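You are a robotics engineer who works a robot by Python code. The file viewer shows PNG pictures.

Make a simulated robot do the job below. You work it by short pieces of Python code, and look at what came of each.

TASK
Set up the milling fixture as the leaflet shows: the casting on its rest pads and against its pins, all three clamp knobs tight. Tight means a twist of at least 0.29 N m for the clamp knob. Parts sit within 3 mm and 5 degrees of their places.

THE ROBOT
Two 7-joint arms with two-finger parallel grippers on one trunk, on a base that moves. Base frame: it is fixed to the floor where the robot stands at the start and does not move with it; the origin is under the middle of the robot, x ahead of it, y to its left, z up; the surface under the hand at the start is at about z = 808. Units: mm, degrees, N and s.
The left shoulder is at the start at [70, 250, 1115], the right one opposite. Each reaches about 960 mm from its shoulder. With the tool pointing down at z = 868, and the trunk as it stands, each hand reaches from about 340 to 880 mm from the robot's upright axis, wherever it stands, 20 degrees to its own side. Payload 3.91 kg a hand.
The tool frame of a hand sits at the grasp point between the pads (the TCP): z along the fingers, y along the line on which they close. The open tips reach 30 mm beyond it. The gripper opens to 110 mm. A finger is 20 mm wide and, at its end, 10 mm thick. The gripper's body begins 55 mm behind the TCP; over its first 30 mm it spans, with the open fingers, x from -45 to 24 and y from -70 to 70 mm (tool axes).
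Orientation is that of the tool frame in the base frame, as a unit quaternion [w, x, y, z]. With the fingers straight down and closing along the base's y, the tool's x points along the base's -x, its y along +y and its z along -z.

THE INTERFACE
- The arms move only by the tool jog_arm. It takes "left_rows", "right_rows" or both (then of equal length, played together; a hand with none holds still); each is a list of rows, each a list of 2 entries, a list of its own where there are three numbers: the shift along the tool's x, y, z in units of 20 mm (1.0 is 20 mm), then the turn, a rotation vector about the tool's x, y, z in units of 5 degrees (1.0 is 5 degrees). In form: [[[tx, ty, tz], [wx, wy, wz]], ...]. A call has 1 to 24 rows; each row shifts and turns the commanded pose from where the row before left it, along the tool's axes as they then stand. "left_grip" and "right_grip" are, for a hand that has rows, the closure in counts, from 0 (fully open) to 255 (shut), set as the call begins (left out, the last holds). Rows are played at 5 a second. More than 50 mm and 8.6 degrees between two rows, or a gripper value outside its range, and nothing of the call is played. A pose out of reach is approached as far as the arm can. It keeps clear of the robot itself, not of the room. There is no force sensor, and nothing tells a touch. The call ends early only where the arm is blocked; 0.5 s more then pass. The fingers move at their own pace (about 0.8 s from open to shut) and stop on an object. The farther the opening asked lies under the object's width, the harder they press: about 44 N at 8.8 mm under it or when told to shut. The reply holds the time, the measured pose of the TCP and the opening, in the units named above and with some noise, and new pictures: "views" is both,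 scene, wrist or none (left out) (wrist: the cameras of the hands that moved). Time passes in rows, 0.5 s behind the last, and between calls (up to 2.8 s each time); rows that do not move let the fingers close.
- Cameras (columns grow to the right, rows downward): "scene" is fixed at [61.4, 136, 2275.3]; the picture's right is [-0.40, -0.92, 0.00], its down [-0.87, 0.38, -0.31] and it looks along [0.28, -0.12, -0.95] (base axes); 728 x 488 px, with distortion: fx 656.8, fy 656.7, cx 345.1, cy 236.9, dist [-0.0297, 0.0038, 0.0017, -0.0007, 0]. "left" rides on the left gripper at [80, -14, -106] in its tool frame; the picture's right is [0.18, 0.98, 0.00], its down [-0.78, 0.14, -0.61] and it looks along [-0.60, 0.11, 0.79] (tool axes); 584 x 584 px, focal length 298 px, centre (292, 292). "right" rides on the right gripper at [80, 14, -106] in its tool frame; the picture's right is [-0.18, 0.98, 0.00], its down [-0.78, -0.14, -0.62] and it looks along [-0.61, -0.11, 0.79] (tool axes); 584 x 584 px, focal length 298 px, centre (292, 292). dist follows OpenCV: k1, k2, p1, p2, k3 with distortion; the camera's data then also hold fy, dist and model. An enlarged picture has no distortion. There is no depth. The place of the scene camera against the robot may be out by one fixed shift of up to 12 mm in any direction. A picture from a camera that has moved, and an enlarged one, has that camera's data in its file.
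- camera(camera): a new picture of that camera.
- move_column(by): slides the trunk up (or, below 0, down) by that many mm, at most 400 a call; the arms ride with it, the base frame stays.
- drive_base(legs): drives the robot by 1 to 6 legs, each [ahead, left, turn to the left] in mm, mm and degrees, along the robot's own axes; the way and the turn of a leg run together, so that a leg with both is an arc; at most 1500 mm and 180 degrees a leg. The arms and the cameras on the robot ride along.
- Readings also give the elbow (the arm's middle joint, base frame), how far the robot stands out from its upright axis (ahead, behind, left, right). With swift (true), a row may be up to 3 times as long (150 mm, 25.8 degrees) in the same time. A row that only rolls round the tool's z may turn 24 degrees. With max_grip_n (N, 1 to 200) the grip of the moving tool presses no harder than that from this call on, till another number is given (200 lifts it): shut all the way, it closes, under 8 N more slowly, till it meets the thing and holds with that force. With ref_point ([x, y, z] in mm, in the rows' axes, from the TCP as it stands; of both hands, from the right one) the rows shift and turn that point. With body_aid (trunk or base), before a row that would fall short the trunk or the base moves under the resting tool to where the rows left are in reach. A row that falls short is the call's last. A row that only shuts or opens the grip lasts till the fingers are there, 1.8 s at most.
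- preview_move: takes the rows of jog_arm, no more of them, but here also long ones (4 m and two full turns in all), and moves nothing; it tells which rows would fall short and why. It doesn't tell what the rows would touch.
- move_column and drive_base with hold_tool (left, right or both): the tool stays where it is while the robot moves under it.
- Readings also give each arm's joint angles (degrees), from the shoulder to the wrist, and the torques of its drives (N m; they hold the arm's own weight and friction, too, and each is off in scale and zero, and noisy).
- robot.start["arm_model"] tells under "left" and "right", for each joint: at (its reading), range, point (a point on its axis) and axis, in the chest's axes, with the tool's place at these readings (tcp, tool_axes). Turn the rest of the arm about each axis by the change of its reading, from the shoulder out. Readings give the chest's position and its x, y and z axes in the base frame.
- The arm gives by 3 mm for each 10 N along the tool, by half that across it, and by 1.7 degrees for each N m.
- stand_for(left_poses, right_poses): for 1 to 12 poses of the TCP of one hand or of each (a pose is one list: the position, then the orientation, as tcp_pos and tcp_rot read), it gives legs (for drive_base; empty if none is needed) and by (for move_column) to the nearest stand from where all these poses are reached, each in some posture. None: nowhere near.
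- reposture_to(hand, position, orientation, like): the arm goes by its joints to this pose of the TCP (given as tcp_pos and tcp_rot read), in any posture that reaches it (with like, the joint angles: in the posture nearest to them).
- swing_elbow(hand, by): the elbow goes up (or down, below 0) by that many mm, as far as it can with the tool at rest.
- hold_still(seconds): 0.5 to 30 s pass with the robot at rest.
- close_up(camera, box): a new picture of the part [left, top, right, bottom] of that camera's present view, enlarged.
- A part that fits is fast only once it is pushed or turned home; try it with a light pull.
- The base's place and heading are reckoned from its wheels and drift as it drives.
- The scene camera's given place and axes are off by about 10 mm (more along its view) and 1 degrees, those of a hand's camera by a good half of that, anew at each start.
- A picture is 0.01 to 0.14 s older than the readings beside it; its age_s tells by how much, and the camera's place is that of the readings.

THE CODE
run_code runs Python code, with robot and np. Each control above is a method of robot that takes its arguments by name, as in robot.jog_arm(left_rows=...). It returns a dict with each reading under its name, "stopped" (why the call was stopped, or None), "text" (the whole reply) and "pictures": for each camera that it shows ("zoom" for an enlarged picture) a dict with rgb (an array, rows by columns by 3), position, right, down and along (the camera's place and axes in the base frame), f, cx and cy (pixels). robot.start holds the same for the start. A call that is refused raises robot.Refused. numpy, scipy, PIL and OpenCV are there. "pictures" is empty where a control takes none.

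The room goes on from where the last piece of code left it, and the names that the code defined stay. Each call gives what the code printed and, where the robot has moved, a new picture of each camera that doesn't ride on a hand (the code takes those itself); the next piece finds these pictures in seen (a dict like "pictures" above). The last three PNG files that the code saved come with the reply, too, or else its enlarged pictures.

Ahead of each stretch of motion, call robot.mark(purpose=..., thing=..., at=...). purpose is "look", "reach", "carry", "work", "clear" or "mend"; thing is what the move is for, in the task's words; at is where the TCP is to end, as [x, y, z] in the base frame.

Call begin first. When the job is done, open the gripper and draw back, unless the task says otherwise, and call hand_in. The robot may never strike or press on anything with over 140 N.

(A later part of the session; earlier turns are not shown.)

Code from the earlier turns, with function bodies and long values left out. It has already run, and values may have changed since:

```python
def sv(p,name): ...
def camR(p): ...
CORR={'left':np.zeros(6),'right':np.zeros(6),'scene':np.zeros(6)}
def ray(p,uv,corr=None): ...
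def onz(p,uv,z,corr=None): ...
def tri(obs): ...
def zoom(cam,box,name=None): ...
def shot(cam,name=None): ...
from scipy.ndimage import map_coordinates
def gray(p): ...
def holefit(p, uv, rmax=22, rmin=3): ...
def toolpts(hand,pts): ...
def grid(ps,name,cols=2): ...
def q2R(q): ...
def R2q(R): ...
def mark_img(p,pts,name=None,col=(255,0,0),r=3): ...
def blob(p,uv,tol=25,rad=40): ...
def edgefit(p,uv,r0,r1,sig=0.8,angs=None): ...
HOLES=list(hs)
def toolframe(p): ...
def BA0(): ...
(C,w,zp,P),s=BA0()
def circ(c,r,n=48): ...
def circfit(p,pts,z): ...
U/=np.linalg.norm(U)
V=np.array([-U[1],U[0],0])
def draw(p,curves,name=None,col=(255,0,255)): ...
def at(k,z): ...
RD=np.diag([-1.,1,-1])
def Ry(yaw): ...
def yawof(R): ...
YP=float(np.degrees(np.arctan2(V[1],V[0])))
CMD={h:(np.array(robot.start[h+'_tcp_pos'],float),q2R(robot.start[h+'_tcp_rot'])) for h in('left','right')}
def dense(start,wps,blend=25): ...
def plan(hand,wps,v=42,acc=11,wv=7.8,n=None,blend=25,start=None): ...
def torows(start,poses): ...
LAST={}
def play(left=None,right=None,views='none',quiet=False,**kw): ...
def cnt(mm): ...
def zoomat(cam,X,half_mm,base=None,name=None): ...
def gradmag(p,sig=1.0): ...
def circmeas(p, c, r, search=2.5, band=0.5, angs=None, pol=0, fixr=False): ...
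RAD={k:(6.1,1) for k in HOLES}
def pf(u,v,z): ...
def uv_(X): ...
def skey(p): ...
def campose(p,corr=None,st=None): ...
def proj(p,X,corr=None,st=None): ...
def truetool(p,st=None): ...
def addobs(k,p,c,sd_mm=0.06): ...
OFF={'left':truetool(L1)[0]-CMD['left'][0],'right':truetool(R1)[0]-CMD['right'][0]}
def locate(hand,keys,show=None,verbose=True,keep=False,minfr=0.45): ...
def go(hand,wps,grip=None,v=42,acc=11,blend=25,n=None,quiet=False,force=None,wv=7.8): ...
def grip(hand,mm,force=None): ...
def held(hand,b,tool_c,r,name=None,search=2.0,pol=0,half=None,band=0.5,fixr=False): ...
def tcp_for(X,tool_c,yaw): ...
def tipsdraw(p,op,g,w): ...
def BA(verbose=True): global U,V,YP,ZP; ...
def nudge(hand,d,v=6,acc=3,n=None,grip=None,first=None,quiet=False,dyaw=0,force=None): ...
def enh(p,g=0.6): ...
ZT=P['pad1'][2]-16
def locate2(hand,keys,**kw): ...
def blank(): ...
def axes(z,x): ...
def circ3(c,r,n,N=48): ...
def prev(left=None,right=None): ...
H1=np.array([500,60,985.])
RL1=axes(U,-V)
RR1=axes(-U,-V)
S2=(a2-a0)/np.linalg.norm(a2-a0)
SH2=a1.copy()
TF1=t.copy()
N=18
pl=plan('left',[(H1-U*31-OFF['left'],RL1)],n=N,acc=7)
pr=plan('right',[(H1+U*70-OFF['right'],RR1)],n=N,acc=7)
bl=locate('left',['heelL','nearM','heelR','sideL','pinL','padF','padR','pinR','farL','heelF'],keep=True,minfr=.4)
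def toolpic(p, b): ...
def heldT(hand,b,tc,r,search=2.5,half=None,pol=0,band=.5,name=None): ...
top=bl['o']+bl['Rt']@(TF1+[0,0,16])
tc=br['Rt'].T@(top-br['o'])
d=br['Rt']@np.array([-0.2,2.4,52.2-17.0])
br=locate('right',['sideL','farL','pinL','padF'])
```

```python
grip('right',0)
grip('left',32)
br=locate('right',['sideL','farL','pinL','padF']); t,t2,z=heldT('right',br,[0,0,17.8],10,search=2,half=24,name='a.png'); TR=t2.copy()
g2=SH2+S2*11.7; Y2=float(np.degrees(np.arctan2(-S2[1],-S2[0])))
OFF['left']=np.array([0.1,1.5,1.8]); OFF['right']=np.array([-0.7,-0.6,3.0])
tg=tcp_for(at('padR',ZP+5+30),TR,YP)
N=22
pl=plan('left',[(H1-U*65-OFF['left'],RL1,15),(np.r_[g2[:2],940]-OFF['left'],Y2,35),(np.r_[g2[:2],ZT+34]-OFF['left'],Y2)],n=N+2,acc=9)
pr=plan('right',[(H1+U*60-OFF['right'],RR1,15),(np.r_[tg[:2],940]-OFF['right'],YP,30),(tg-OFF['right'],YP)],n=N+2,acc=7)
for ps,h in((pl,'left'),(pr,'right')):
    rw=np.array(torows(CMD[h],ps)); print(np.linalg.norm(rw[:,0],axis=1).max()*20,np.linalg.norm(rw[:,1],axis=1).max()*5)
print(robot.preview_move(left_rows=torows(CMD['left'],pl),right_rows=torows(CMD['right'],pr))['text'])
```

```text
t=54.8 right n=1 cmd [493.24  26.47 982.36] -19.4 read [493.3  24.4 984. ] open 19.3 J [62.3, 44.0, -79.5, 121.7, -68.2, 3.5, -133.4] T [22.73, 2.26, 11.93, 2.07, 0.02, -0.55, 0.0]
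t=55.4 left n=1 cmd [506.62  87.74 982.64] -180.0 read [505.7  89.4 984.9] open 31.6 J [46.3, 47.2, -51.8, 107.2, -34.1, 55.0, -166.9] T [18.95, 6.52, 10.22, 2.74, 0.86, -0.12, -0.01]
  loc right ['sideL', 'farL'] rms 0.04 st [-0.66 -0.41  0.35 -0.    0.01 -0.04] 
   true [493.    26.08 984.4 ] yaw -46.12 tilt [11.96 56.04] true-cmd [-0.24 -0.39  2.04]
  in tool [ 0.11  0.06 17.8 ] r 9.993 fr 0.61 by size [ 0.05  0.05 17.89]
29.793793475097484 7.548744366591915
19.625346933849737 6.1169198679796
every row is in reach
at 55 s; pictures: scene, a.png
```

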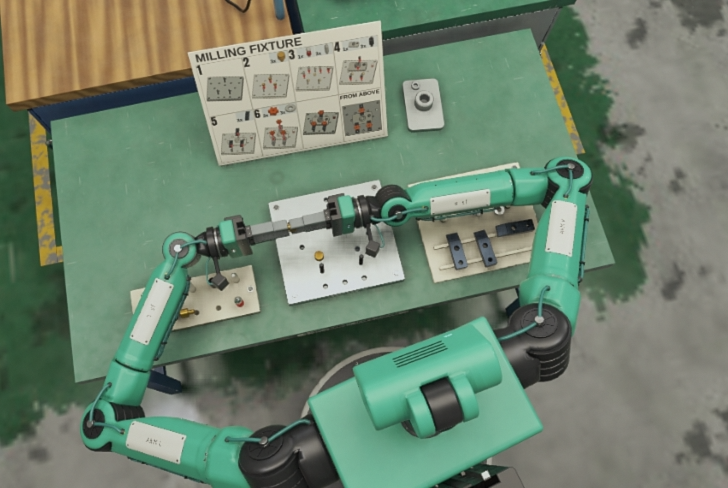

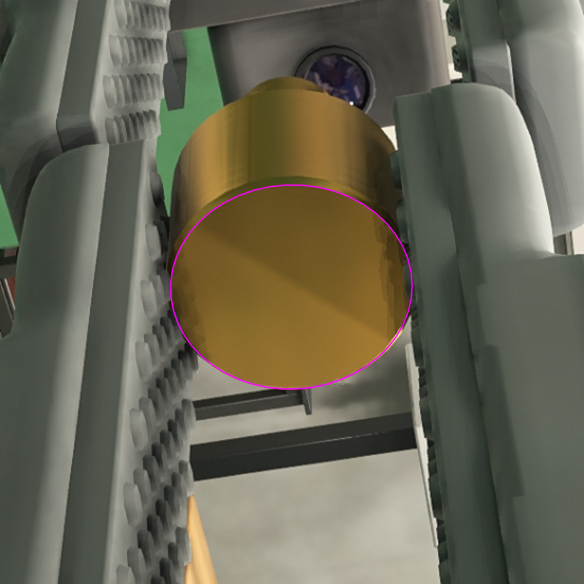

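```python
robot.mark(purpose='carry',thing='rest pad (left hand: to the lying rest pad)',at=[float(x) for x in np.round(tg)])
r=play(left=pl,right=pr)
PRK=['padF','sideL','sideR','heelL','nearM','heelR','pinL','pinR','ball']
br=locate('right',PRK,keep=True); c,t,z=held('right',br,TR,10,half=26); print(c-P['padR'])
draw(z,[circ(c,10),circ(P['padR'],6.2),circ(c-[0,0,15.5],10.5),circ(c-[0,0,29],5)],'a.png')
bl=locate('left',['th1','th2','th3','bLl','hs3']); zl=zoom('left',[210,150,380,320],'b.png')
```

```text
t=61.3 left n=24 cmd [460.53 318.25 852.35] 77.5 read [459.5 319.7 854.6] open 31.6 J [62.5, 67.0, -69.6, 124.0, -101.7, 91.1, -47.5] T [15.54, 7.42, 9.47, 1.19, 0.09, 0.0, 0.06]
t=61.3 right n=24 cmd [440.71 -73.29 875.19] -12.3 read [441.  -74.3 877.6] open 19.3 J [128.8, 10.8, -140.3, 122.1, -68.2, 39.5, -84.6] T [25.61, 2.09, 7.12, -2.02, -0.06, -0.03, -0.02]
  loc right ['padF', 'sideL', 'heelL', 'nearM', 'heelR', 'pinL', 'pinR'] rms 0.02 st [ 0.14  0.09  1.14  0.1  -0.04 -0.02] 
   true [440.71 -74.11 878.2 ] yaw -12.19 tilt [ 0.11 -0.05] true-cmd [-0.   -0.82  3.01]
  held [440.41 -74.   860.31] r 9.97 fr 0.68 in tool [ 0.36  0.05 17.89]
[ 0.43 -0.17 35.01]
  loc left ['th1', 'th2'] rms 0.1 st [ 0.06 -0.14 -1.48  0.   -0.    0.07] 
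   true [460.5  319.98 853.27] yaw 77.63 tilt [ 0.15 -0.33] true-cmd [-0.03  1.74  0.92]
at 61 s; pictures: scene, a.png, b.png
```

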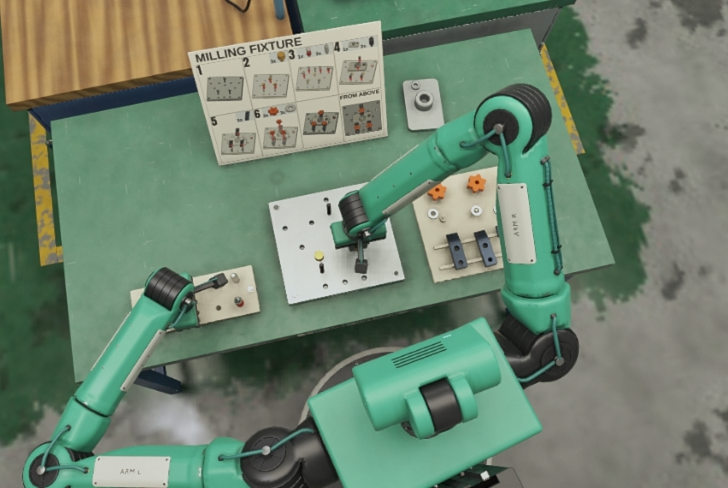

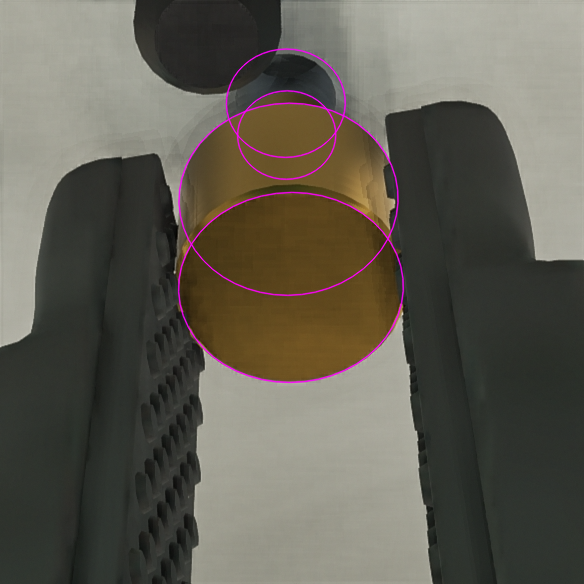

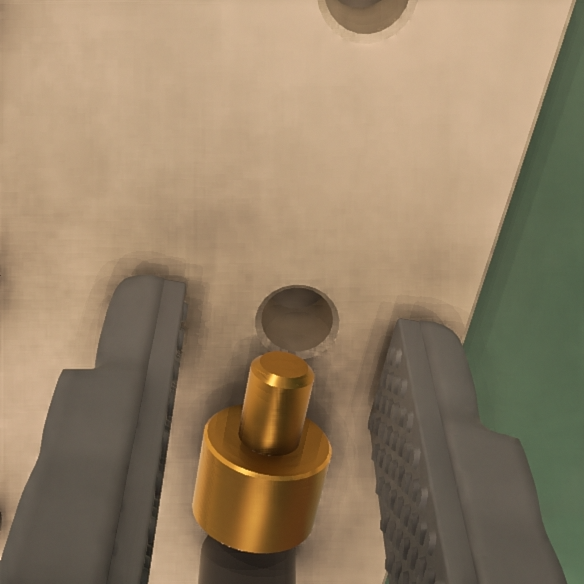

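```python
print(LAST['right_elbow'],LAST['left_elbow'])
def fit3(p,c,r,n,free,angs=None,band=0.8):
    # shift a circle (normal n) along the free directions onto the edges of the picture
    im=gradmag(p); R=axes(n,[0,0,1.] if abs(n[2])<.9 else [1,0,0]); a=np.radians(angs if angs is not None else np.arange(0,360,6)); D=np.outer(np.cos(a),R[:,0])+np.outer(np.sin(a),R[:,1])
    def samp(X):
        u=proj(p,X)-.5; return np.stack([map_coordinates(im[...,j],[u[...,1],u[...,0]],order=1,mode='nearest') for j in range(3)],-1)
    g=np.arange(-2.5,2.51,.1); G=np.stack(np.meshgrid(g,g),-1).reshape(-1,2); X=(c+G@np.array(free))[:,None,:]
    sc=np.sqrt(np.linalg.norm(samp(X+D*(r+.2))-samp(X+D*(r-.2)),axis=-1)).mean(1); return X[sc.argmax(),0]
N2=np.cross([0,0,1],S2)
e1=fit3(zl,SH2+S2*14,4,S2,[S2,N2]); s1=fit3(zl,SH2,10,S2,[S2,N2],angs=np.arange(-100,101,5)); t1=fit3(zl,SH2-S2*15.5,10.5,S2,[S2,N2],angs=np.arange(-70,71,5))
for x in (e1,s1,t1): print(bl['Rt'].T@(x-bl['o']))
draw(zl,[circ3(e1,4,S2),circ3(s1,10,S2),circ3(t1,10.5,S2)],'a.png')
```

```text
[388.9, -311.0, 1348.3] [226.4, 610.9, 1038.7]
[ 2.79  0.12 22.64]
[-10.91  -0.22  22.57]
[-26.41  -0.06  22.49]
at 61 s; pictures: a.png
```

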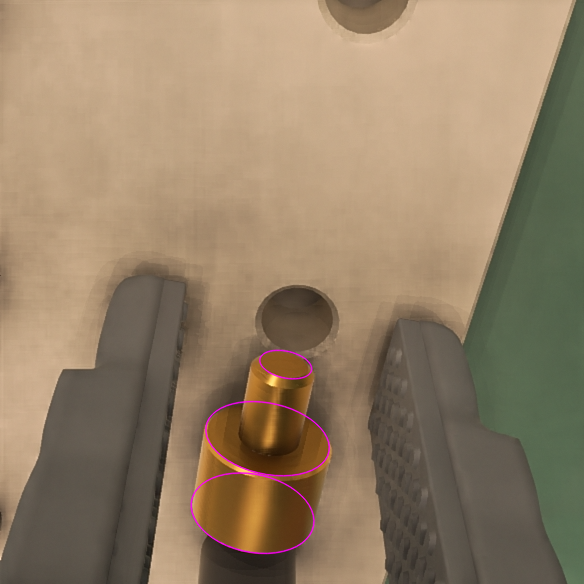

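```python
e=P['padR']-c; p0=CMD['right'][0]
robot.mark(purpose='carry',thing='rest pad',at=[440,-74,859])
pr=plan('right',[(p0+[e[0],e[1],-2],YP,1),(p0+[e[0],e[1],ZP+16-1.8-c[2]],YP)],v=5,acc=3)
pl=plan('left',[(CMD['left'][0]+S2*0.7,Y2)],n=1)
play(left=pl,right=pr)
br=locate('right',PRK); c,t,z=held('right',br,t,10,half=26); print(c-P['padR'])
if abs(c[2]-ZP-16)<0.8:
    robot.mark(purpose='mend',thing='fallen rest pad (right hand lets go of its pad)',at=[460,319,853])
    play(left=[CMD['left']],right=[CMD['right']],left_grip=255,right_grip=cnt(34))
    bl=locate('left',['th1','th2']); zl=zoom('left',[210,150,380,320],'b.png')
```

```text
t=63.0 left n=6 cmd [460.38 317.56 852.35] 77.5 read [459.7 318.3 853.1] open 31.6 J [62.5, 66.9, -69.7, 124.0, -101.8, 91.0, -47.4] T [16.32, 7.27, 9.74, 0.89, 0.1, 0.09, 0.06]
t=63.0 right n=6 cmd [440.28 -73.13 854.38] -12.3 read [439.8 -73.2 858.5] open 19.3 J [120.7, 16.1, -134.4, 121.8, -78.5, 46.9, -78.5] T [22.33, -0.19, 6.13, -0.63, 0.02, -0.02, 0.06]
  loc right ['padF', 'sideL', 'heelL', 'nearM', 'heelR'] rms 0.03 st [-0.36 -0.33  2.03  0.09  0.03 -0.16] 
   true [439.97 -73.82 859.88] yaw -12.21 tilt [ 0.25 -0.07] true-cmd [-0.31 -0.7   5.5 ]
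  held [439.75 -73.68 841.99] r 9.97 fr 0.51 in tool [ 0.33  0.1  17.89]
[-0.23  0.16 16.69]
t=63.5 left n=1 cmd [460.38 317.56 852.35] 77.5 read [460.1 318.  852.9] open 8.6 J [62.6, 66.6, -69.8, 124.0, -102.0, 91.6, -47.2] T [15.98, 7.06, 9.54, 0.81, 0.02, 0.05, 0.13]
t=63.5 right n=1 cmd [440.28 -73.13 854.38] -12.3 read [440.9 -74.9 855.2] open 34.1 J [120.5, 16.0, -134.7, 121.8, -78.8, 46.6, -78.2] T [27.19, 0.31, 8.08, -1.22, -0.03, -0.01, -0.04]
  loc left ['th1'] rms 0.0 st [ 0.56  0.24  0.02  0.   -0.    0.  ] 
   true [460.76 318.29 854.03] yaw 77.36 tilt [0.03 0.01] true-cmd [0.38 0.73 1.69]
at 64 s; pictures: scene, b.png
```

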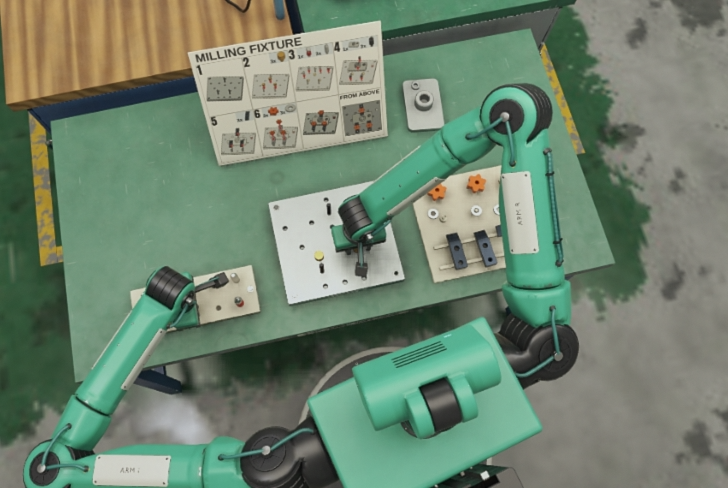

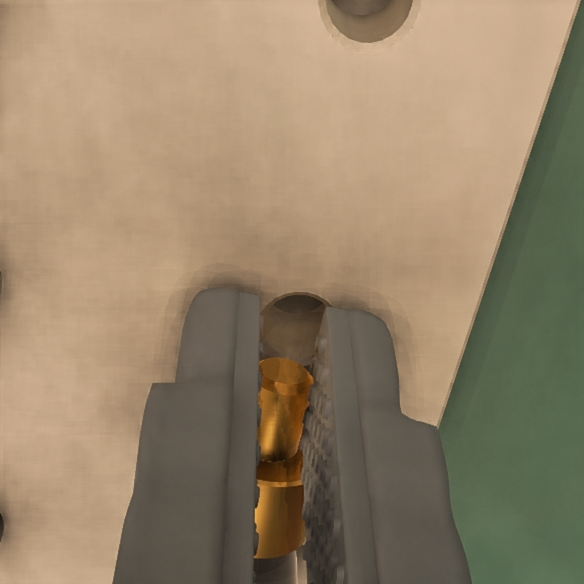

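```python
OFF['left']=np.array([0.1,1.5,1.8])
pl=plan('left',[(CMD['left'][0]+[0,0,60],Y2)],v=9,acc=3); pr=plan('right',[(CMD['right'][0]+[0,0,120],YP)],n=len(pl),acc=6)
play(left=pl,right=pr)
bl=shot('left'); zl=zoom('left',[210,150,380,320],'b.png')
H2=np.array([620,110,990.]); RL2=axes(V,[0,0,-1])
N=20
pl=plan('left',[(H2-V*22.8-OFF['left'],RL2)],n=N,acc=7); pr=plan('right',[(H2+[0,0,90]-OFF['right'],YP)],n=N-3,acc=9)
rw=np.array(torows(CMD['left'],pl)); print(np.linalg.norm(rw[:,0],axis=1).max()*20,np.linalg.norm(rw[:,1],axis=1).max()*5)
print(robot.preview_move(left_rows=torows(CMD['left'],pl),right_rows=torows(CMD['right'],pr+[pr[-1]]*2+[(H2+[0,0,55]-OFF['right'],Ry(YP))]))['text'])
```

```text
t=65.9 left n=10 cmd [460.38 317.56 912.35] 77.5 read [459.7 318.9 913.9] open 8.6 J [67.7, 66.9, -65.9, 125.1, -95.4, 97.7, -46.5] T [15.84, 5.99, 10.05, 0.3, 0.17, 0.02, -0.03]
t=65.9 right n=10 cmd [440.28 -73.13 974.38] -12.3 read [439.8 -74.5 976.4] open 34.1 J [126.0, 25.4, -120.0, 122.1, -67.5, 63.9, -85.0] T [25.46, 0.45, 10.07, -3.27, 0.08, 0.11, -0.06]
19.11933140559811 8.90040845270769
left hand would fall short: row 14, 15, 16, 17, 18, 19, 20 (row 14: joint 3, 5 at its end (1 is at the shoulder); short by 11.0 mm and 6.0 degrees; another posture of the arm reaches the last pose; with body_aid the robot looks for a place from which the rows are in reach)
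at 66 s; pictures: scene, b.png
```

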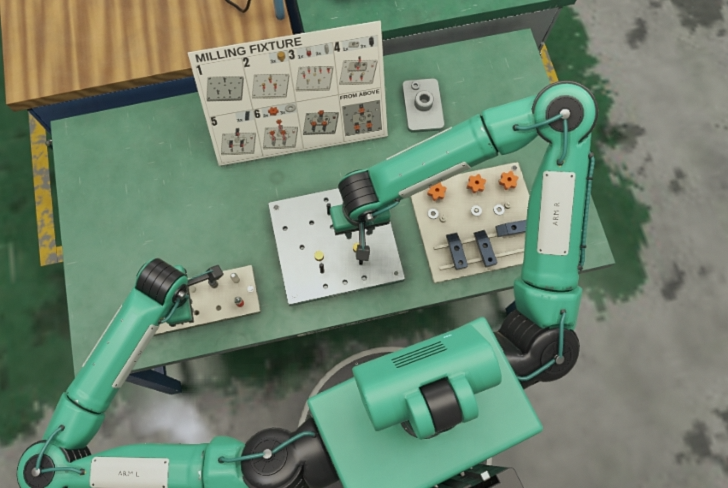

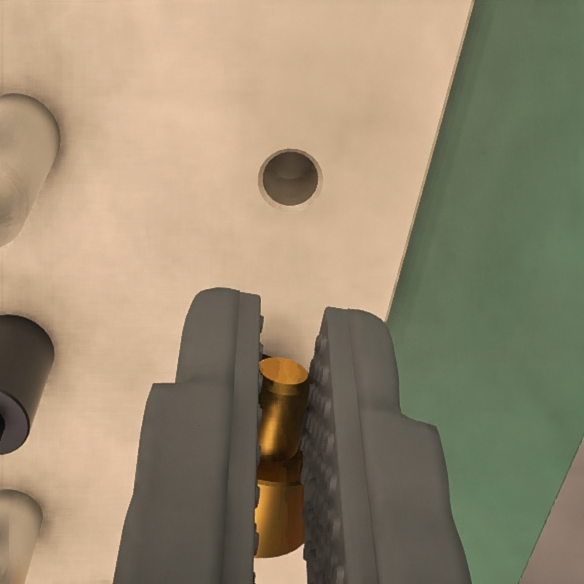

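```python
def hdir(h): return np.array([np.cos(np.radians(h)),np.sin(np.radians(h)),0])
def tiltR(h,t): return axes(hdir(h)*np.sin(np.radians(t))+np.array([0,0,-np.cos(np.radians(t))]),-hdir(h)*np.cos(np.radians(t))+np.array([0,0,-np.sin(np.radians(t))]))
for H in ([620,110,990.],[600,150,970.]):
  for h,tl in ((-30,90),(-50,90),(-70,90),(-30,65),(-50,65),(-12,60),(-60,50)):
    R=tiltR(h,tl); pl=plan('left',[(np.array(H)-R[:,2]*22.8,R)],acc=9)
    if len(pl)>24: pl=pl[len(pl)-24:]
    print(H,h,tl,len(pl),robot.preview_move(left_rows=torows(CMD['left'],pl))['text'][:170])
```

```text
[620, 110, 990.0] -30 90 22 left hand would fall short: row 14, 15, 16, 17, 18, 19, 20 (row 14: joint 5 at its end (1 is at the shoulder); short by 14.0 mm and 7.0 degrees; another posture of the ar
[620, 110, 990.0] -50 90 24 every row is in reach
[620, 110, 990.0] -70 90 24 every row is in reach
[620, 110, 990.0] -30 65 21 every row is in reach
[620, 110, 990.0] -50 65 23 every row is in reach
[620, 110, 990.0] -12 60 19 every row is in reach
[620, 110, 990.0] -60 50 24 left hand would fall short: row 22 (row 22: joint 7 at its end (1 is at the shoulder); short by 6.0 mm and 3.0 degrees; another posture of the arm reaches the last pose; 
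[600, 150, 970.0] -30 90 22 left hand would fall short: row 14, 15, 16, 17, 18, 19, 20 (row 14: joint 5 at its end (1 is at the shoulder); short by 10.0 mm and 7.0 degrees; another posture of the ar
[600, 150, 970.0] -50 90 24 every row is in reach
[600, 150, 970.0] -70 90 24 every row is in reach
[600, 150, 970.0] -30 65 21 every row is in reach
[600, 150, 970.0] -50 65 23 every row is in reach
[600, 150, 970.0] -12 60 19 every row is in reach
[600, 150, 970.0] -60 50 24 left hand would fall short: row 21, 22, 24 (row 21: joint 7 at its end (1 is at the shoulder); short by 6.0 mm and 4.0 degrees; another posture of the arm reaches the las
at 66 s; pictures: scene
```

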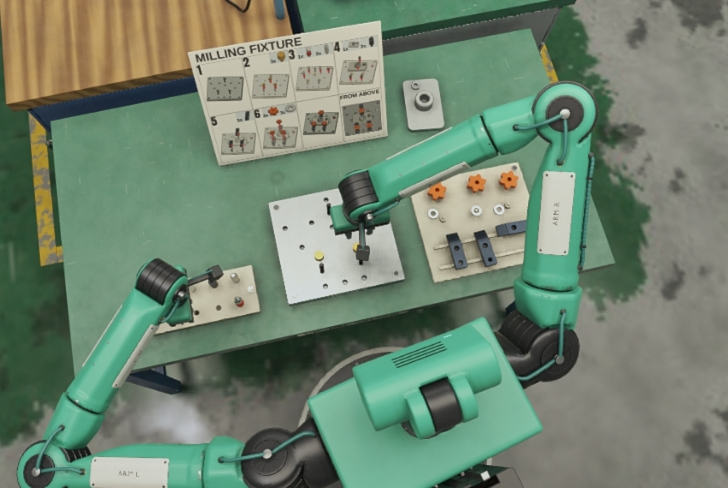

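```python
for H,h,tl in (([600,130,975.],-30,65),([600,130,975.],-50,90),([600,130,975.],-40,65)):
    H=np.array(H); R=tiltR(h,tl); Rr=axes(R[:,0],-V)
    lw=[(H-R[:,2]*22.8,R)]*3+[(H-R[:,2]*55,R),(at('ballc',925),YP),(at('ballc',855),YP)]
    rw=[(H-R[:,0]*90,Rr),(H-R[:,0]*55,Rr),(H-R[:,0]*55,Rr),(H-R[:,0]*70,Rr),(at('padF',940),YP),(at('padF',860),YP)]
    prev(lw,rw)
```

```text
every row is in reach
every row is in reach
every row is in reach
at 66 s; pictures: scene
```

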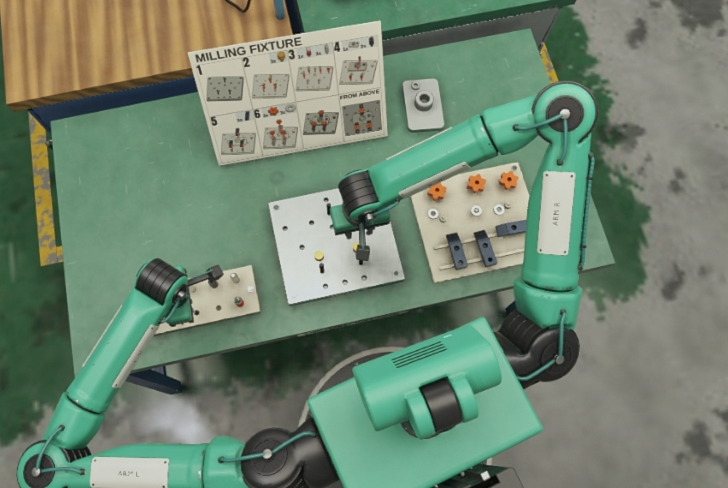

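```python
H2=np.array([600,130,975.]); RL2=tiltR(-33,65); RR2=axes(RL2[:,0],-V)
robot.mark(purpose='mend',thing='fallen rest pad',at=[float(x) for x in np.round(H2-RL2[:,2]*22.8)])
pl=plan('left',[(H2-RL2[:,2]*22.8-OFF['left'],RL2)],acc=9); pr=plan('right',[(H2-RL2[:,0]*82-OFF['right'],RR2)],n=len(pl),acc=6)
print(len(pl),robot.preview_move(left_rows=torows(CMD['left'],pl),right_rows=torows(CMD['right'],pr))['text'])
r=play(left=pl,right=pr)
bl=shot('left'); br=shot('right','b.png')
for b_ in (bl,br): b_['o'],b_['Rt']=truetool(b_)
top=bl['o']+bl['Rt']@np.array([-27.6,0,22.8]); tc=br['Rt'].T@(top-br['o']); print(tc)
t,t2,z=heldT('right',br,tc,10,search=4,name='a.png')
```

```text
21 every row is in reach
t=70.4 left n=21 cmd [582.57 139.75 982.84] -33.0 read [583.3 139.9 985.9] open 8.6 J [72.3, 57.1, -78.1, 129.2, -149.7, 46.5, -122.4] T [17.25, 3.76, 10.11, 0.14, -0.63, -0.6, 0.04]
t=70.4 right n=21 cmd [ 629.76  111.73 1046.32] -12.3 read [ 629.4  113.4 1049. ] open 34.1 J [106.8, -2.1, -104.4, 53.1, -42.9, 90.4, -117.1] T [35.52, 1.96, 9.54, -2.73, 0.42, 0.14, -0.13]
[ 1.89 -1.8  51.44]
  in tool [ 1.05 -1.56 51.44] r 9.978 fr 1.0 by size [ 0.86 -1.59 51.81]
at 70 s; pictures: scene, b.png, a.png
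```

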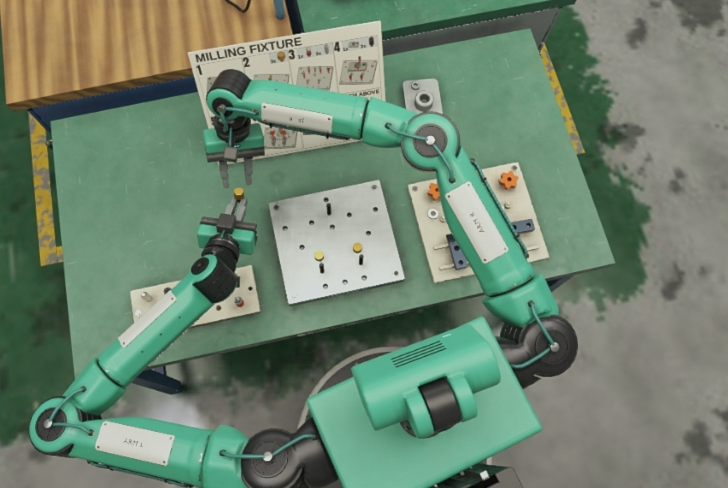

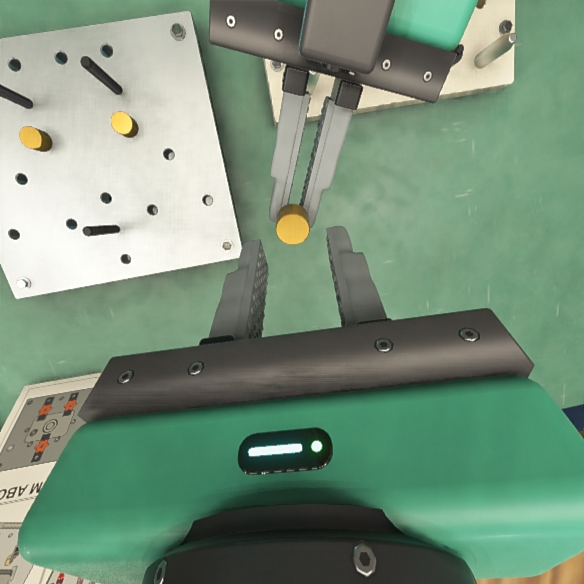

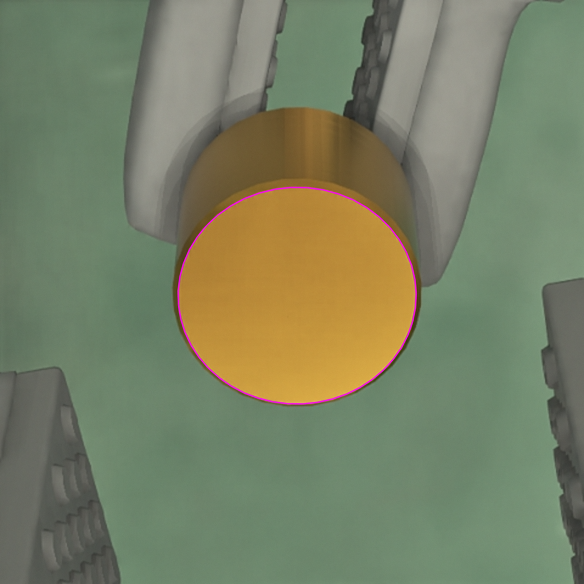

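```python
br=locate('right',['heelL','nearM','heelR','sideL','farL','pinL','padF','pinR','heelF','sideR'],keep=True)
nudge('right',br['Rt']@np.array([0.9,-1.6,51.7-17.3]),first=br['Rt']@np.array([0.9,-1.6,10]),v=10,acc=5)
br=shot('right'); br['o'],br['Rt']=truetool(br); t,t2,z=heldT('right',br,[0,0,17.3],10,search=3,half=24)
if np.abs(t2[:2]).max()<1.5 and 15.5<t2[2]<20:
    grip('right',0); 
    if LAST['right_opening']>17: grip('left',34)
    br=shot('right'); br['o'],br['Rt']=truetool(br); t,t2,z=heldT('right',br,t2,10,search=2,half=24,name='a.png'); TR=t2.copy()
```

```text
loc right ['heelL', 'nearM', 'heelR', 'sideL', 'farL', 'pinL', 'padF', 'pinR', 'heelF', 'sideR'] rms 0.02 st [ 0.89 -0.14  0.05  0.06 -0.03 -0.11] 
   true [ 630.15  112.18 1048.41] yaw -12.48 tilt [-20.37  13.13] true-cmd [0.38 0.46 2.1 ]
t=72.1 right n=6 cmd [ 616.38  118.19 1015.24] -12.3 read [ 616.9  119.  1017.2] open 34.1 J [105.6, -1.4, -106.6, 57.7, -42.8, 85.6, -116.0] T [36.32, 2.05, 10.53, -2.95, 0.45, 0.22, -0.01]
  in tool [ 0.45  0.62 17.3 ] r 10.002 fr 0.89 by size [ 0.47  0.62 17.27]
t=72.6 right n=1 cmd [ 616.38  118.19 1015.24] -12.3 read [ 616.5  119.  1017.2] open 19.5 J [105.6, -1.4, -106.6, 57.7, -42.8, 85.6, -116.0] T [36.14, 2.68, 10.2, -2.73, 0.41, 0.46, 0.02]
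t=73.2 left n=1 cmd [582.57 139.75 982.84] -33.0 read [583.1 140.4 985.8] open 34.8 J [72.9, 57.3, -79.2, 129.2, -150.2, 45.9, -121.7] T [17.49, 3.6, 10.38, 0.13, -0.61, -0.32, 0.25]
  in tool [ 0.1  -0.01 17.27] r 10.01 fr 0.69 by size [ 0.18 -0.   17.14]
at 73 s; pictures: scene, a.png
```

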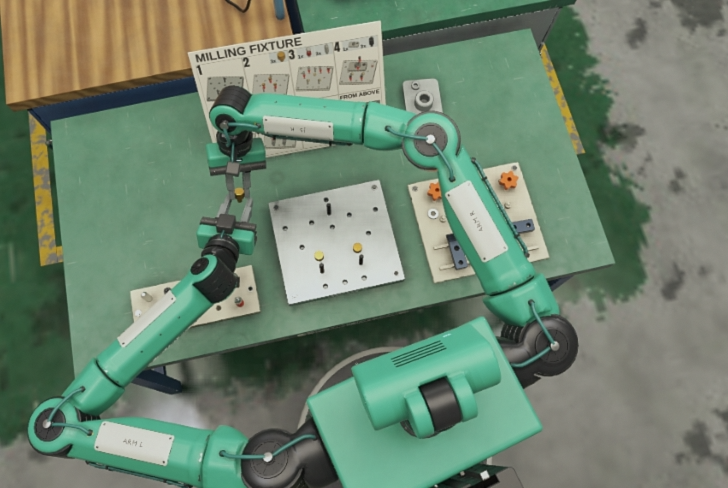

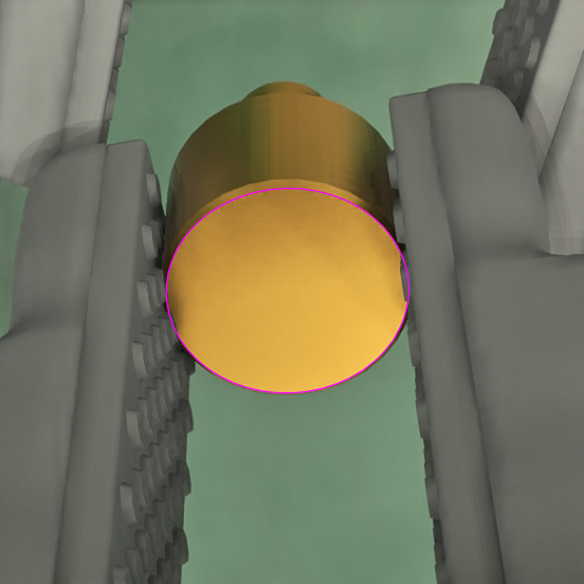

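```python
s=BA(); print(ZP,P['padL'],P['pad1'],P['ballc']); ZT=P['pad1'][2]-16
for k in('th1','th2','th3'): P[k][2]=ZT
br=shot('right'); br['o'],br['Rt']=truetool(br); t,t2,z=heldT('right',br,TR,10,search=2,half=24); TR=t2.copy(); blank()
```

```text
cost 30.128633489022636 578 {'left': array([-1.18,  1.45, -5.69,  0.08,  0.24, -0.06]), 'right': array([-2.36,  1.77, -9.55, -0.78,  0.19,  0.25]), 'scene': array([-1.06,  4.1 ,  2.57, -0.27,  0.53,  1.11]), 'fix': array([0., 0., 0., 0., 0., 0.])} [  9.75 825.5    0.81] -12.221813807049779
left [ 367.9  271.4 1012.2] [-0.33  0.34  0.53 -0.   -0.   -0.01]
left [368.1 271.7 959.4] [ 0.01  0.16  0.15  0.02  0.   -0.02]
left [ 371.7  205.1 1283.1] [-0.33 -0.37 -0.17 -0.01  0.01  0.  ]
left [376.7  17.3 980.8] [-0.04  1.13 -0.33  0.03  0.03 -0.01]
left [378.2  17.9 981.9] [-0.1   0.17 -0.14  0.01  0.02  0.02]
left [379.7  18.4 984.4] [-0.61 -0.81  0.12 -0.07 -0.03 -0.02]
left [ 450.3  210.1 1001.1] [-0.12 -0.18 -1.5   0.05  0.04  0.02]
right [365.2 -43.4 982.9] [ 0.18  0.27  0.98  0.03 -0.02  0.  ]
right [ 379.7 -183.9 1278.8] [ 0.12  0.23 -0.92 -0.04  0.01  0.04]
right [383.7 -94.1 996.2] [ 0.48 -0.88  0.64 -0.01  0.   -0.01]
right [ 597.2  112.5 1178. ] [ 0.54  0.04  0.12  0.02  0.   -0.05]
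right [ 619.  -347.7 1111.6] [ 0.22 -0.1   0.15 -0.   -0.01 -0.  ]
825.4980708997823 [458.91  14.23 825.5 ] [446.79 267.19 836.45] [435.78 218.29 854.41]
  in tool [ 0.16 -0.03 17.14] r 10.022 fr 0.69 by size [ 0.35 -0.   16.85]
at 73 s; pictures: z.png
```

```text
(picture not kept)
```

```python
TR=np.array([0.2,0,17.1]); OFF['right']=np.array([0.0,-0.7,2.8]); OFF['left']=np.array([0.2,1.3,1.6])
tg=tcp_for(at('padF',ZP+5+30),TR,YP)
robot.mark(purpose='carry',thing='rest pad (left hand: to the tooling ball)',at=[float(x) for x in np.round(tg)])
pl=plan('left',[(CMD['left'][0]-RL2[:,2]*40,RL2,18),(at('ballc',935)-OFF['left'],YP,30),(at('ballc',ZT+33.5)-OFF['left'],YP)],acc=9)
pr=[CMD['right']]*3+plan('right',[(np.r_[tg[:2],945]-OFF['right'],YP,30),(tg-OFF['right'],YP)],n=len(pl)-3,acc=6)
print(len(pl),robot.preview_move(left_rows=torows(CMD['left'],pl),right_rows=torows(CMD['right'],pr))['text'])
play(left=pl,right=pr)
PRK=['sideL','sideR','heelL','nearM','heelR','pinL','pinR','ball','farL']
br=locate('right',PRK); c,t,z=held('right',br,TR,10,half=26); print(c-P['padF'])
draw(z,[circ(c,10),circ(P['padF'],6.2),circ(c-[0,0,15.5],10.5),circ(c-[0,0,29],5)],'a.png')
bl=locate('left',['th1','th2','bLr']); zl=zoom('left',[220,190,380,350],'b.png')
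```

```text
17 every row is in reach
t=76.9 left n=17 cmd [435.58 216.99 852.35] -12.2 read [436.5 218.7 854.1] open 34.8 J [80.2, 55.2, -90.7, 128.8, -100.1, 86.6, -118.2] T [17.48, 2.2, 9.45, 0.2, 0.0, -0.05, -0.02]
t=76.9 right n=17 cmd [513.02 -42.79 874.8 ] -12.2 read [513.3 -43.8 876.8] open 19.5 J [114.9, 16.5, -126.3, 107.9, -73.2, 57.0, -89.2] T [29.82, 0.72, 10.69, -2.36, -0.15, 0.02, -0.01]
  loc right ['sideL', 'sideR', 'pinL', 'pinR', 'ball', 'farL'] rms 0.02 st [-1.04  0.95  1.02  0.08  0.   -0.03] 
   true [512.61 -43.45 877.48] yaw -12.06 tilt [ 0.07 -0.05] true-cmd [-0.41 -0.66  2.68]
  held [512.55 -43.36 860.38] r 10.14 fr 0.51 in tool [ 0.11  0.08 17.1 ]
[-0.28  0.09 34.88]
  loc left ['th1', 'th2'] rms 0.05 st [-0.    0.44 -0.15  0.02 -0.   -0.04] 
   true [436.43 218.67 854.33] yaw -12.18 tilt [-0.01 -0.05] true-cmd [0.85 1.68 1.99]
at 77 s; pictures: scene, a.png, b.png
```

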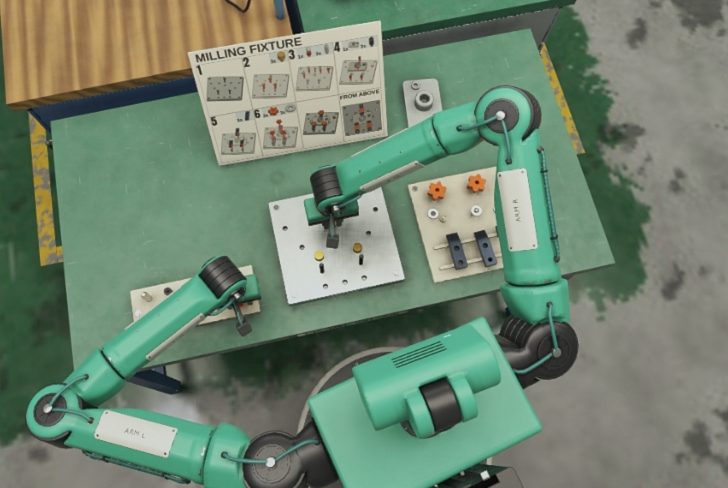

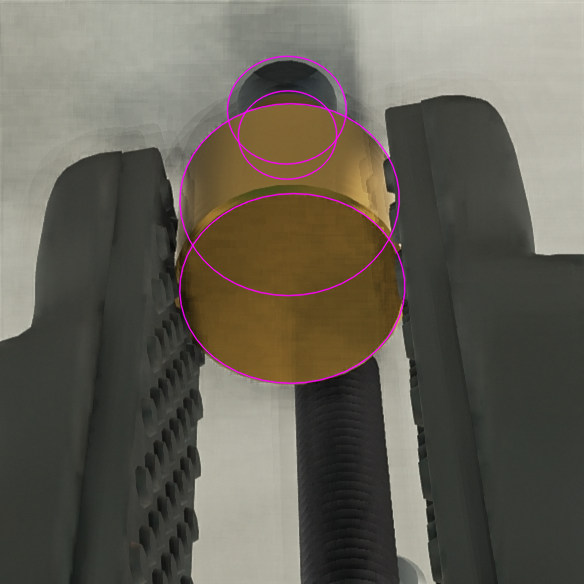

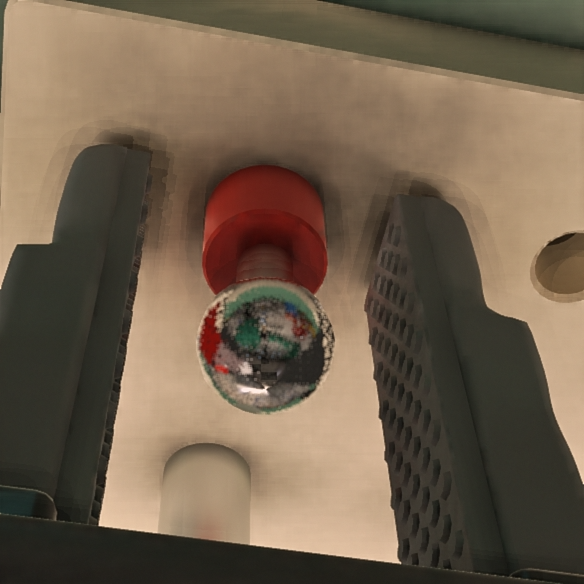

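```python
cb_,rb_,sd,fr=circmeas(zl,at('ballc',ZT+.4),9,search=2,angs=np.arange(100,240,4),fixr=True); print(cb_,rb_,fr)
for h in (10,12,14):
    cc,rc,sd,fr=circmeas(zl,np.r_[cb_[:2],ZT+h],8.7,search=2,angs=np.arange(60,280,4)); print(h,cc-cb_,rc,fr)
draw(zl,[circ(cb_,9),circ(np.r_[cb_[:2],ZT+12],9)],'b.png')
e=P['padF']-c; p0=CMD['right'][0]
pr=plan('right',[(p0+[e[0],e[1],-2],YP,1),(p0+[e[0],e[1],ZP+16-1.5-c[2]],YP)],v=5,acc=3)
pl=plan('left',[(CMD['left'][0]+np.r_[cb_[:2],ZT+32]-bl['o'],YP)],n=2)
robot.mark(purpose='carry',thing='rest pad',at=[513,-43,859])
play(left=pl,right=pr)
br=locate('right',PRK); c,t,z=held('right',br,t,10,half=26); print(c-P['padF'])
bl=locate('left',['th1','th2','bLr']); print(bl['o']-cb_)
```

```text
[436.26 218.91 820.85] 9.0 1.0
10 [ 2.04 -0.03  9.6 ] 9.159741714670867 0.9090909090909091
12 [ 0.77  0.   11.6 ] 9.01864457586473 0.8909090909090909
14 [-0.49  0.04 13.6 ] 8.889779297067737 0.9090909090909091
t=78.3 left n=6 cmd [435.41 217.24 850.46] -12.2 read [434.7 216.8 853.2] open 34.8 J [80.0, 55.2, -90.8, 128.9, -100.4, 86.5, -118.0] T [17.42, 2.51, 9.08, 0.31, -0.02, -0.03, -0.04]
t=78.3 right n=6 cmd [513.3  -42.89 854.42] -12.2 read [512.1 -43.5 857.6] open 19.5 J [113.0, 15.9, -127.3, 107.5, -75.2, 55.6, -88.3] T [26.72, 0.17, 9.22, -1.64, -0.03, -0.17, -0.04]
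  loc right ['sideL', 'sideR', 'pinL', 'pinR', 'ball', 'farL'] rms 0.01 st [-1.36 -0.29  1.51  0.   -0.   -0.09] 
   true [512.87 -43.59 858.34] yaw -12.05 tilt [ 0.09 -0.01] true-cmd [-0.43 -0.7   3.92]
  held [512.79 -43.69 841.24] r 10.1 fr 0.58 in tool [ 0.09 -0.11 17.1 ]
[-0.04 -0.24 15.74]
  loc left ['th1', 'th2'] rms 0.04 st [ 0.73 -0.18 -0.47  0.01 -0.   -0.03] 
   true [435.41 217.94 853.  ] yaw -12.29 tilt [-0.09 -0.03] true-cmd [-0.    0.71  2.55]
[-0.85 -0.97 32.16]
at 78 s; pictures: scene, b.png
```

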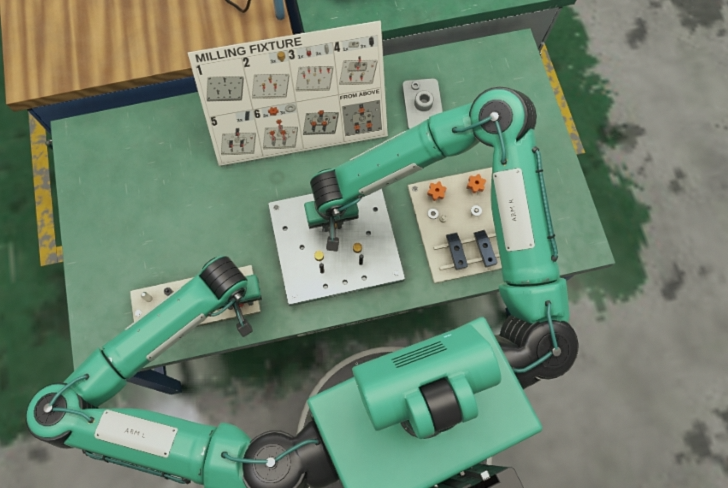

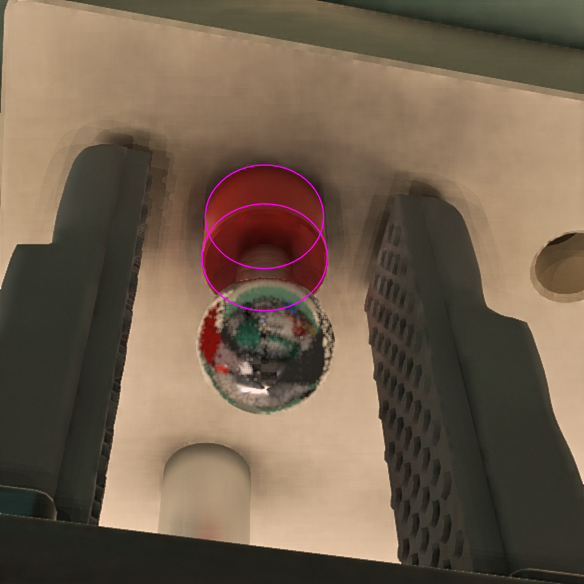

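```python
def plan(hand,wps,v=42,acc=9,wv=7.8,n=None,blend=25,start=None):
    st=start or CMD[hand]; pos,par,sl=dense(st,wps,blend); Rr=sl(par)
    dl=np.linalg.norm(np.diff(pos,axis=0),axis=1); da=np.degrees((Rr[:-1].inv()*Rr[1:]).magnitude())
    ds=np.maximum(dl,da*42/wv)+1e-7; s=np.r_[0,np.cumsum(ds)]
    seg=np.minimum(par.astype(int),len(wps)-1); vm=np.array([float(wps[i][3]) if len(wps[i])>3 else v for i in seg]); vm=np.minimum(vm,42)
    vm[0]=min(vm[0],acc*.35); vm[-1]=min(vm[-1],acc*.2)
    for i in range(1,len(vm)): vm[i]=min(vm[i],np.sqrt(vm[i-1]**2+2*acc*ds[i-1]))
    for i in range(len(vm)-2,-1,-1): vm[i]=min(vm[i],np.sqrt(vm[i+1]**2+1.7*acc*ds[i]))
    T=np.r_[0,np.cumsum(2*ds/(vm[1:]+vm[:-1]))]; N=n or max(1,int(np.ceil(T[-1]-.05)))
    si=np.interp(np.arange(1,N+1)/N*T[-1],T,s)
    pp=np.stack([np.interp(si,s,pos[:,j]) for j in range(3)],1); RRs=sl(np.clip(np.interp(si,s,par),0,len(wps))).as_matrix()
    return [(pp[i],RRs[i]) for i in range(N)]
def W(hand,wps): return [(np.array(x[0],float)-OFF[hand],)+tuple(x[1:]) for x in wps]
def tool_of(hand):
    b=shot(hand); b['o'],b['Rt']=truetool(b); return b
def arcT(hand,b,tc,r,name=None,angs=np.arange(125,236,3),search=2.5,half=None):
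    tc=np.array(tc,float); z=zoomat(hand,b['o']+b['Rt']@tc,half or 22,b); q=toolpic(z,b)
    c,r_,sd,fr=circmeas(q,RD@tc,r,search=search,angs=angs,fixr=True); t=RD@c; print('  arc in tool',t,'fr',round(fr,2))
    if name: draw(q,[circ(c,r),circ(c-[0,0,12.5],5)],name)
    return t,z
robot.mark(purpose='reach',thing='tooling ball (right hand lets go of its pad)',at=[436,218,853])
play(left=[(CMD['left'][0]+[0.6,0.8,0],CMD['left'][1])],right=[CMD['right']],left_grip=255,right_grip=cnt(34))
bl=locate('left',['th1','th2','bLr']); TB,z=arcT('left',bl,[0,0,bl['o'][2]-ZT-.4],9,'a.png')
robot.mark(purpose='carry',thing='tooling ball (right hand: clear to the casting)',at=[510,-153,858])
pl=plan('left',[(CMD['left'][0]+[0,0,80],YP)],v=9,acc=4)
pr=plan('right',W('right',[(at('padF',955),YP,45),([690,-388,955],-20)]),acc=10); print(len(pl),len(pr))
play(left=pl,right=pr,right_grip=cnt(34))
bl=tool_of('left'); t,z=arcT('left',bl,TB,9,'b.png')
```

```text
t=79.0 left n=1 cmd [436.01 218.04 850.46] -12.2 read [437.1 217.5 852.7] open 17.1 J [79.9, 55.2, -90.8, 128.7, -100.4, 86.3, -118.3] T [17.55, 2.98, 9.12, 0.78, -0.06, 0.05, 0.05]
t=79.0 right n=1 cmd [513.3  -42.89 854.42] -12.2 read [513.4 -43.7 855.9] open 34.7 J [112.9, 15.8, -127.3, 107.3, -75.2, 55.7, -88.3] T [30.58, 0.36, 10.62, -1.32, -0.1, -0.08, -0.09]
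  loc left ['th1', 'th2'] rms 0.06 st [-0.1   0.98  0.7   0.03 -0.01 -0.04] 
   true [436.41 218.83 851.82] yaw -12.22 tilt [-0.13 -0.11] true-cmd [0.4  0.8  1.37]
  arc in tool [ 0.18 -0.06 30.98] fr 0.97
18 21
t=84.3 left n=21 cmd [436.01 218.04 930.46] -12.2 read [435.3 219.4 931.1] open 16.7 J [86.9, 55.9, -84.7, 130.1, -89.8, 93.0, -118.0] T [18.56, 1.9, 9.4, -0.5, 0.06, 0.06, 0.07]
t=84.3 right n=21 cmd [ 690.  -387.3  952.2] -20.0 read [ 689.  -389.   954.2] open 34.7 J [111.9, 45.6, -121.8, 76.4, -71.4, 78.3, -135.2] T [31.76, -3.46, 11.66, -2.52, 0.01, 0.18, -0.01]
  arc in tool [ 0.18 -0.03 30.98] fr 1.0
at 84 s; pictures: scene, a.png, b.png
```

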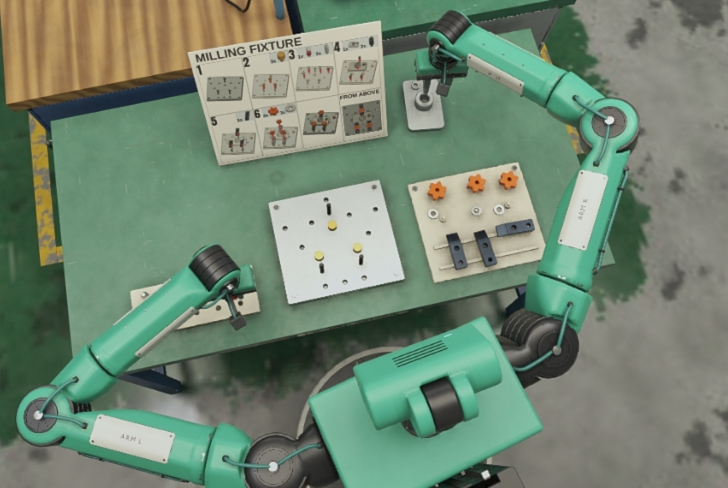

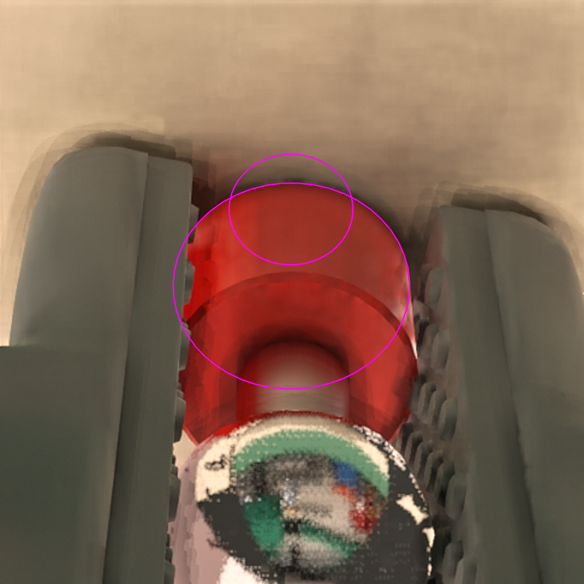

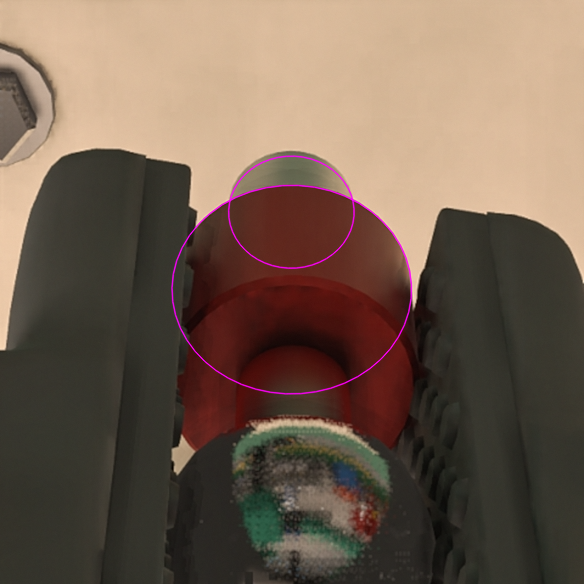

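```python
ALLH=set(HOLES)-{'padL','padR','padF'}
def vis(k): return [h for h in HOLES if h in ALLH and h!=k]
def hover(hand,k,T,yaw=None,zc=936,lift=False,gap=5):
    # T: the shoulder's edge circle in the tool frame (0.4 above the shoulder)
    yaw=YP if yaw is None else yaw
    tg=tcp_for(at(k,ZP+.4+14+gap),T,yaw); p=CMD[hand][0]+OFF[hand]; w=[]
    if lift: w=[(p+[0,0,50],None,0,10),(np.r_[p[:2],zc],None,25,18)]
    w+=[(np.r_[tg[:2],zc],yaw,35,30),(tg,yaw,0,24)]
    go(hand,w,acc=7)
def aim(hand,k,T,r,name='a.png'):
    b=locate(hand,vis(k)); t,z=arcT(hand,b,T,r,search=1.5); c=b['o']+b['Rt']@t; print('  off hole',c-P[k])
    draw(z,[circ(c,r),circ(c-[0,0,13],5),circ(P[k],6.2)],name); return b,t,c
OFF['left']=np.array([0.0,0.8,1.4])
hover('left','ball',TB,zc=934)
b,t,c=aim('left','ball',TB,9)
```

```text
t=88.5 left n=19 cmd [ 510.27 -154.01  874.48] -12.2 read [ 510.9 -153.2  876.2] open 16.7 J [83.7, -1.8, -90.4, 85.0, -96.5, 89.1, -105.2] T [26.15, -0.66, 11.69, 0.35, 0.12, 0.12, 0.06]
  loc left ['heelF', 'pinL', 'pinR', 'sideR'] rms 0.01 st [ 1.07  0.78 -0.47 -0.    0.    0.03] 
   true [ 511.18 -152.86  876.5 ] yaw -12.17 tilt [-0.02 -0.01] true-cmd [0.91 1.15 2.03]
  arc in tool [ 0.19 -0.02 30.98] fr 0.95
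  off hole [ 0.9   0.39 20.03]
at 88 s; pictures: scene, a.png
```

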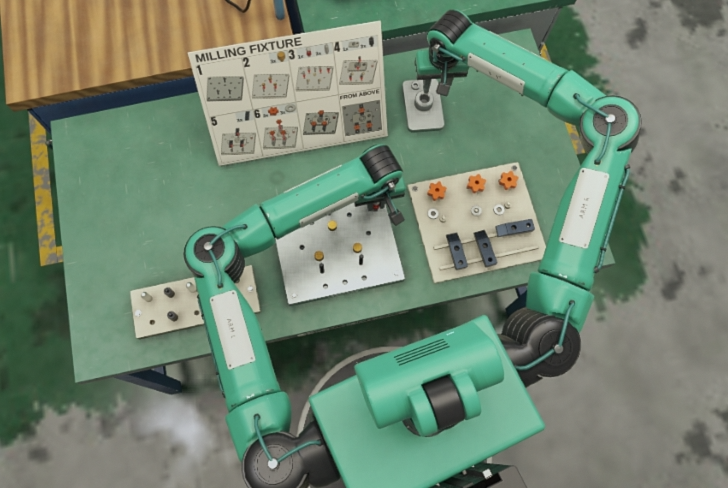

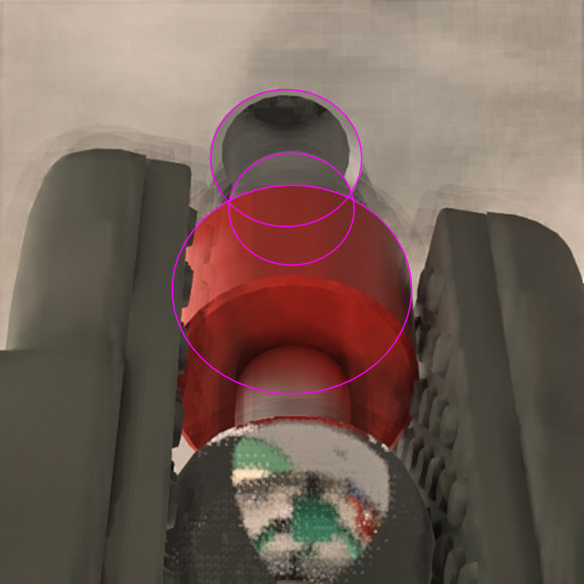

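```python
def seat(hand,k,b,t,c,r,press=3.0,name='a.png'):
    e=P[k]-c
    nudge(hand,[e[0],e[1],ZP+.4-press-c[2]],first=[e[0],e[1],-2],v=5,acc=3)
    b=locate(hand,vis(k)); t,z=arcT(hand,b,t,r,search=1.0); c=b['o']+b['Rt']@t; print('  seated at',c-P[k]-[0,0,.4]); draw(z,[circ(c,r)],name)
    return b,c[2]-ZP-.4
b,gap=seat('left','ball',b,t,c,9)
```

```text
t=93.4 left n=24 cmd [ 509.37 -154.4   851.85] -12.2 read [ 510.  -153.8  856.3] open 16.7 J [82.4, -2.1, -91.8, 84.6, -97.9, 87.7, -105.2] T [21.64, -2.23, 8.36, 0.67, 0.66, -0.26, 0.04]
  loc left ['heelF', 'pinL', 'pinR', 'sideR'] rms 0.01 st [-0.13  0.4  -0.02 -0.01 -0.01 -0.02] 
   true [ 510.05 -153.63  857.17] yaw -12.15 tilt [0.08 0.04] true-cmd [0.68 0.77 5.32]
  arc in tool [ 0.2   0.01 30.98] fr 0.76
  seated at [-0.18 -0.32  0.29]
at 93 s; pictures: scene, a.png
```

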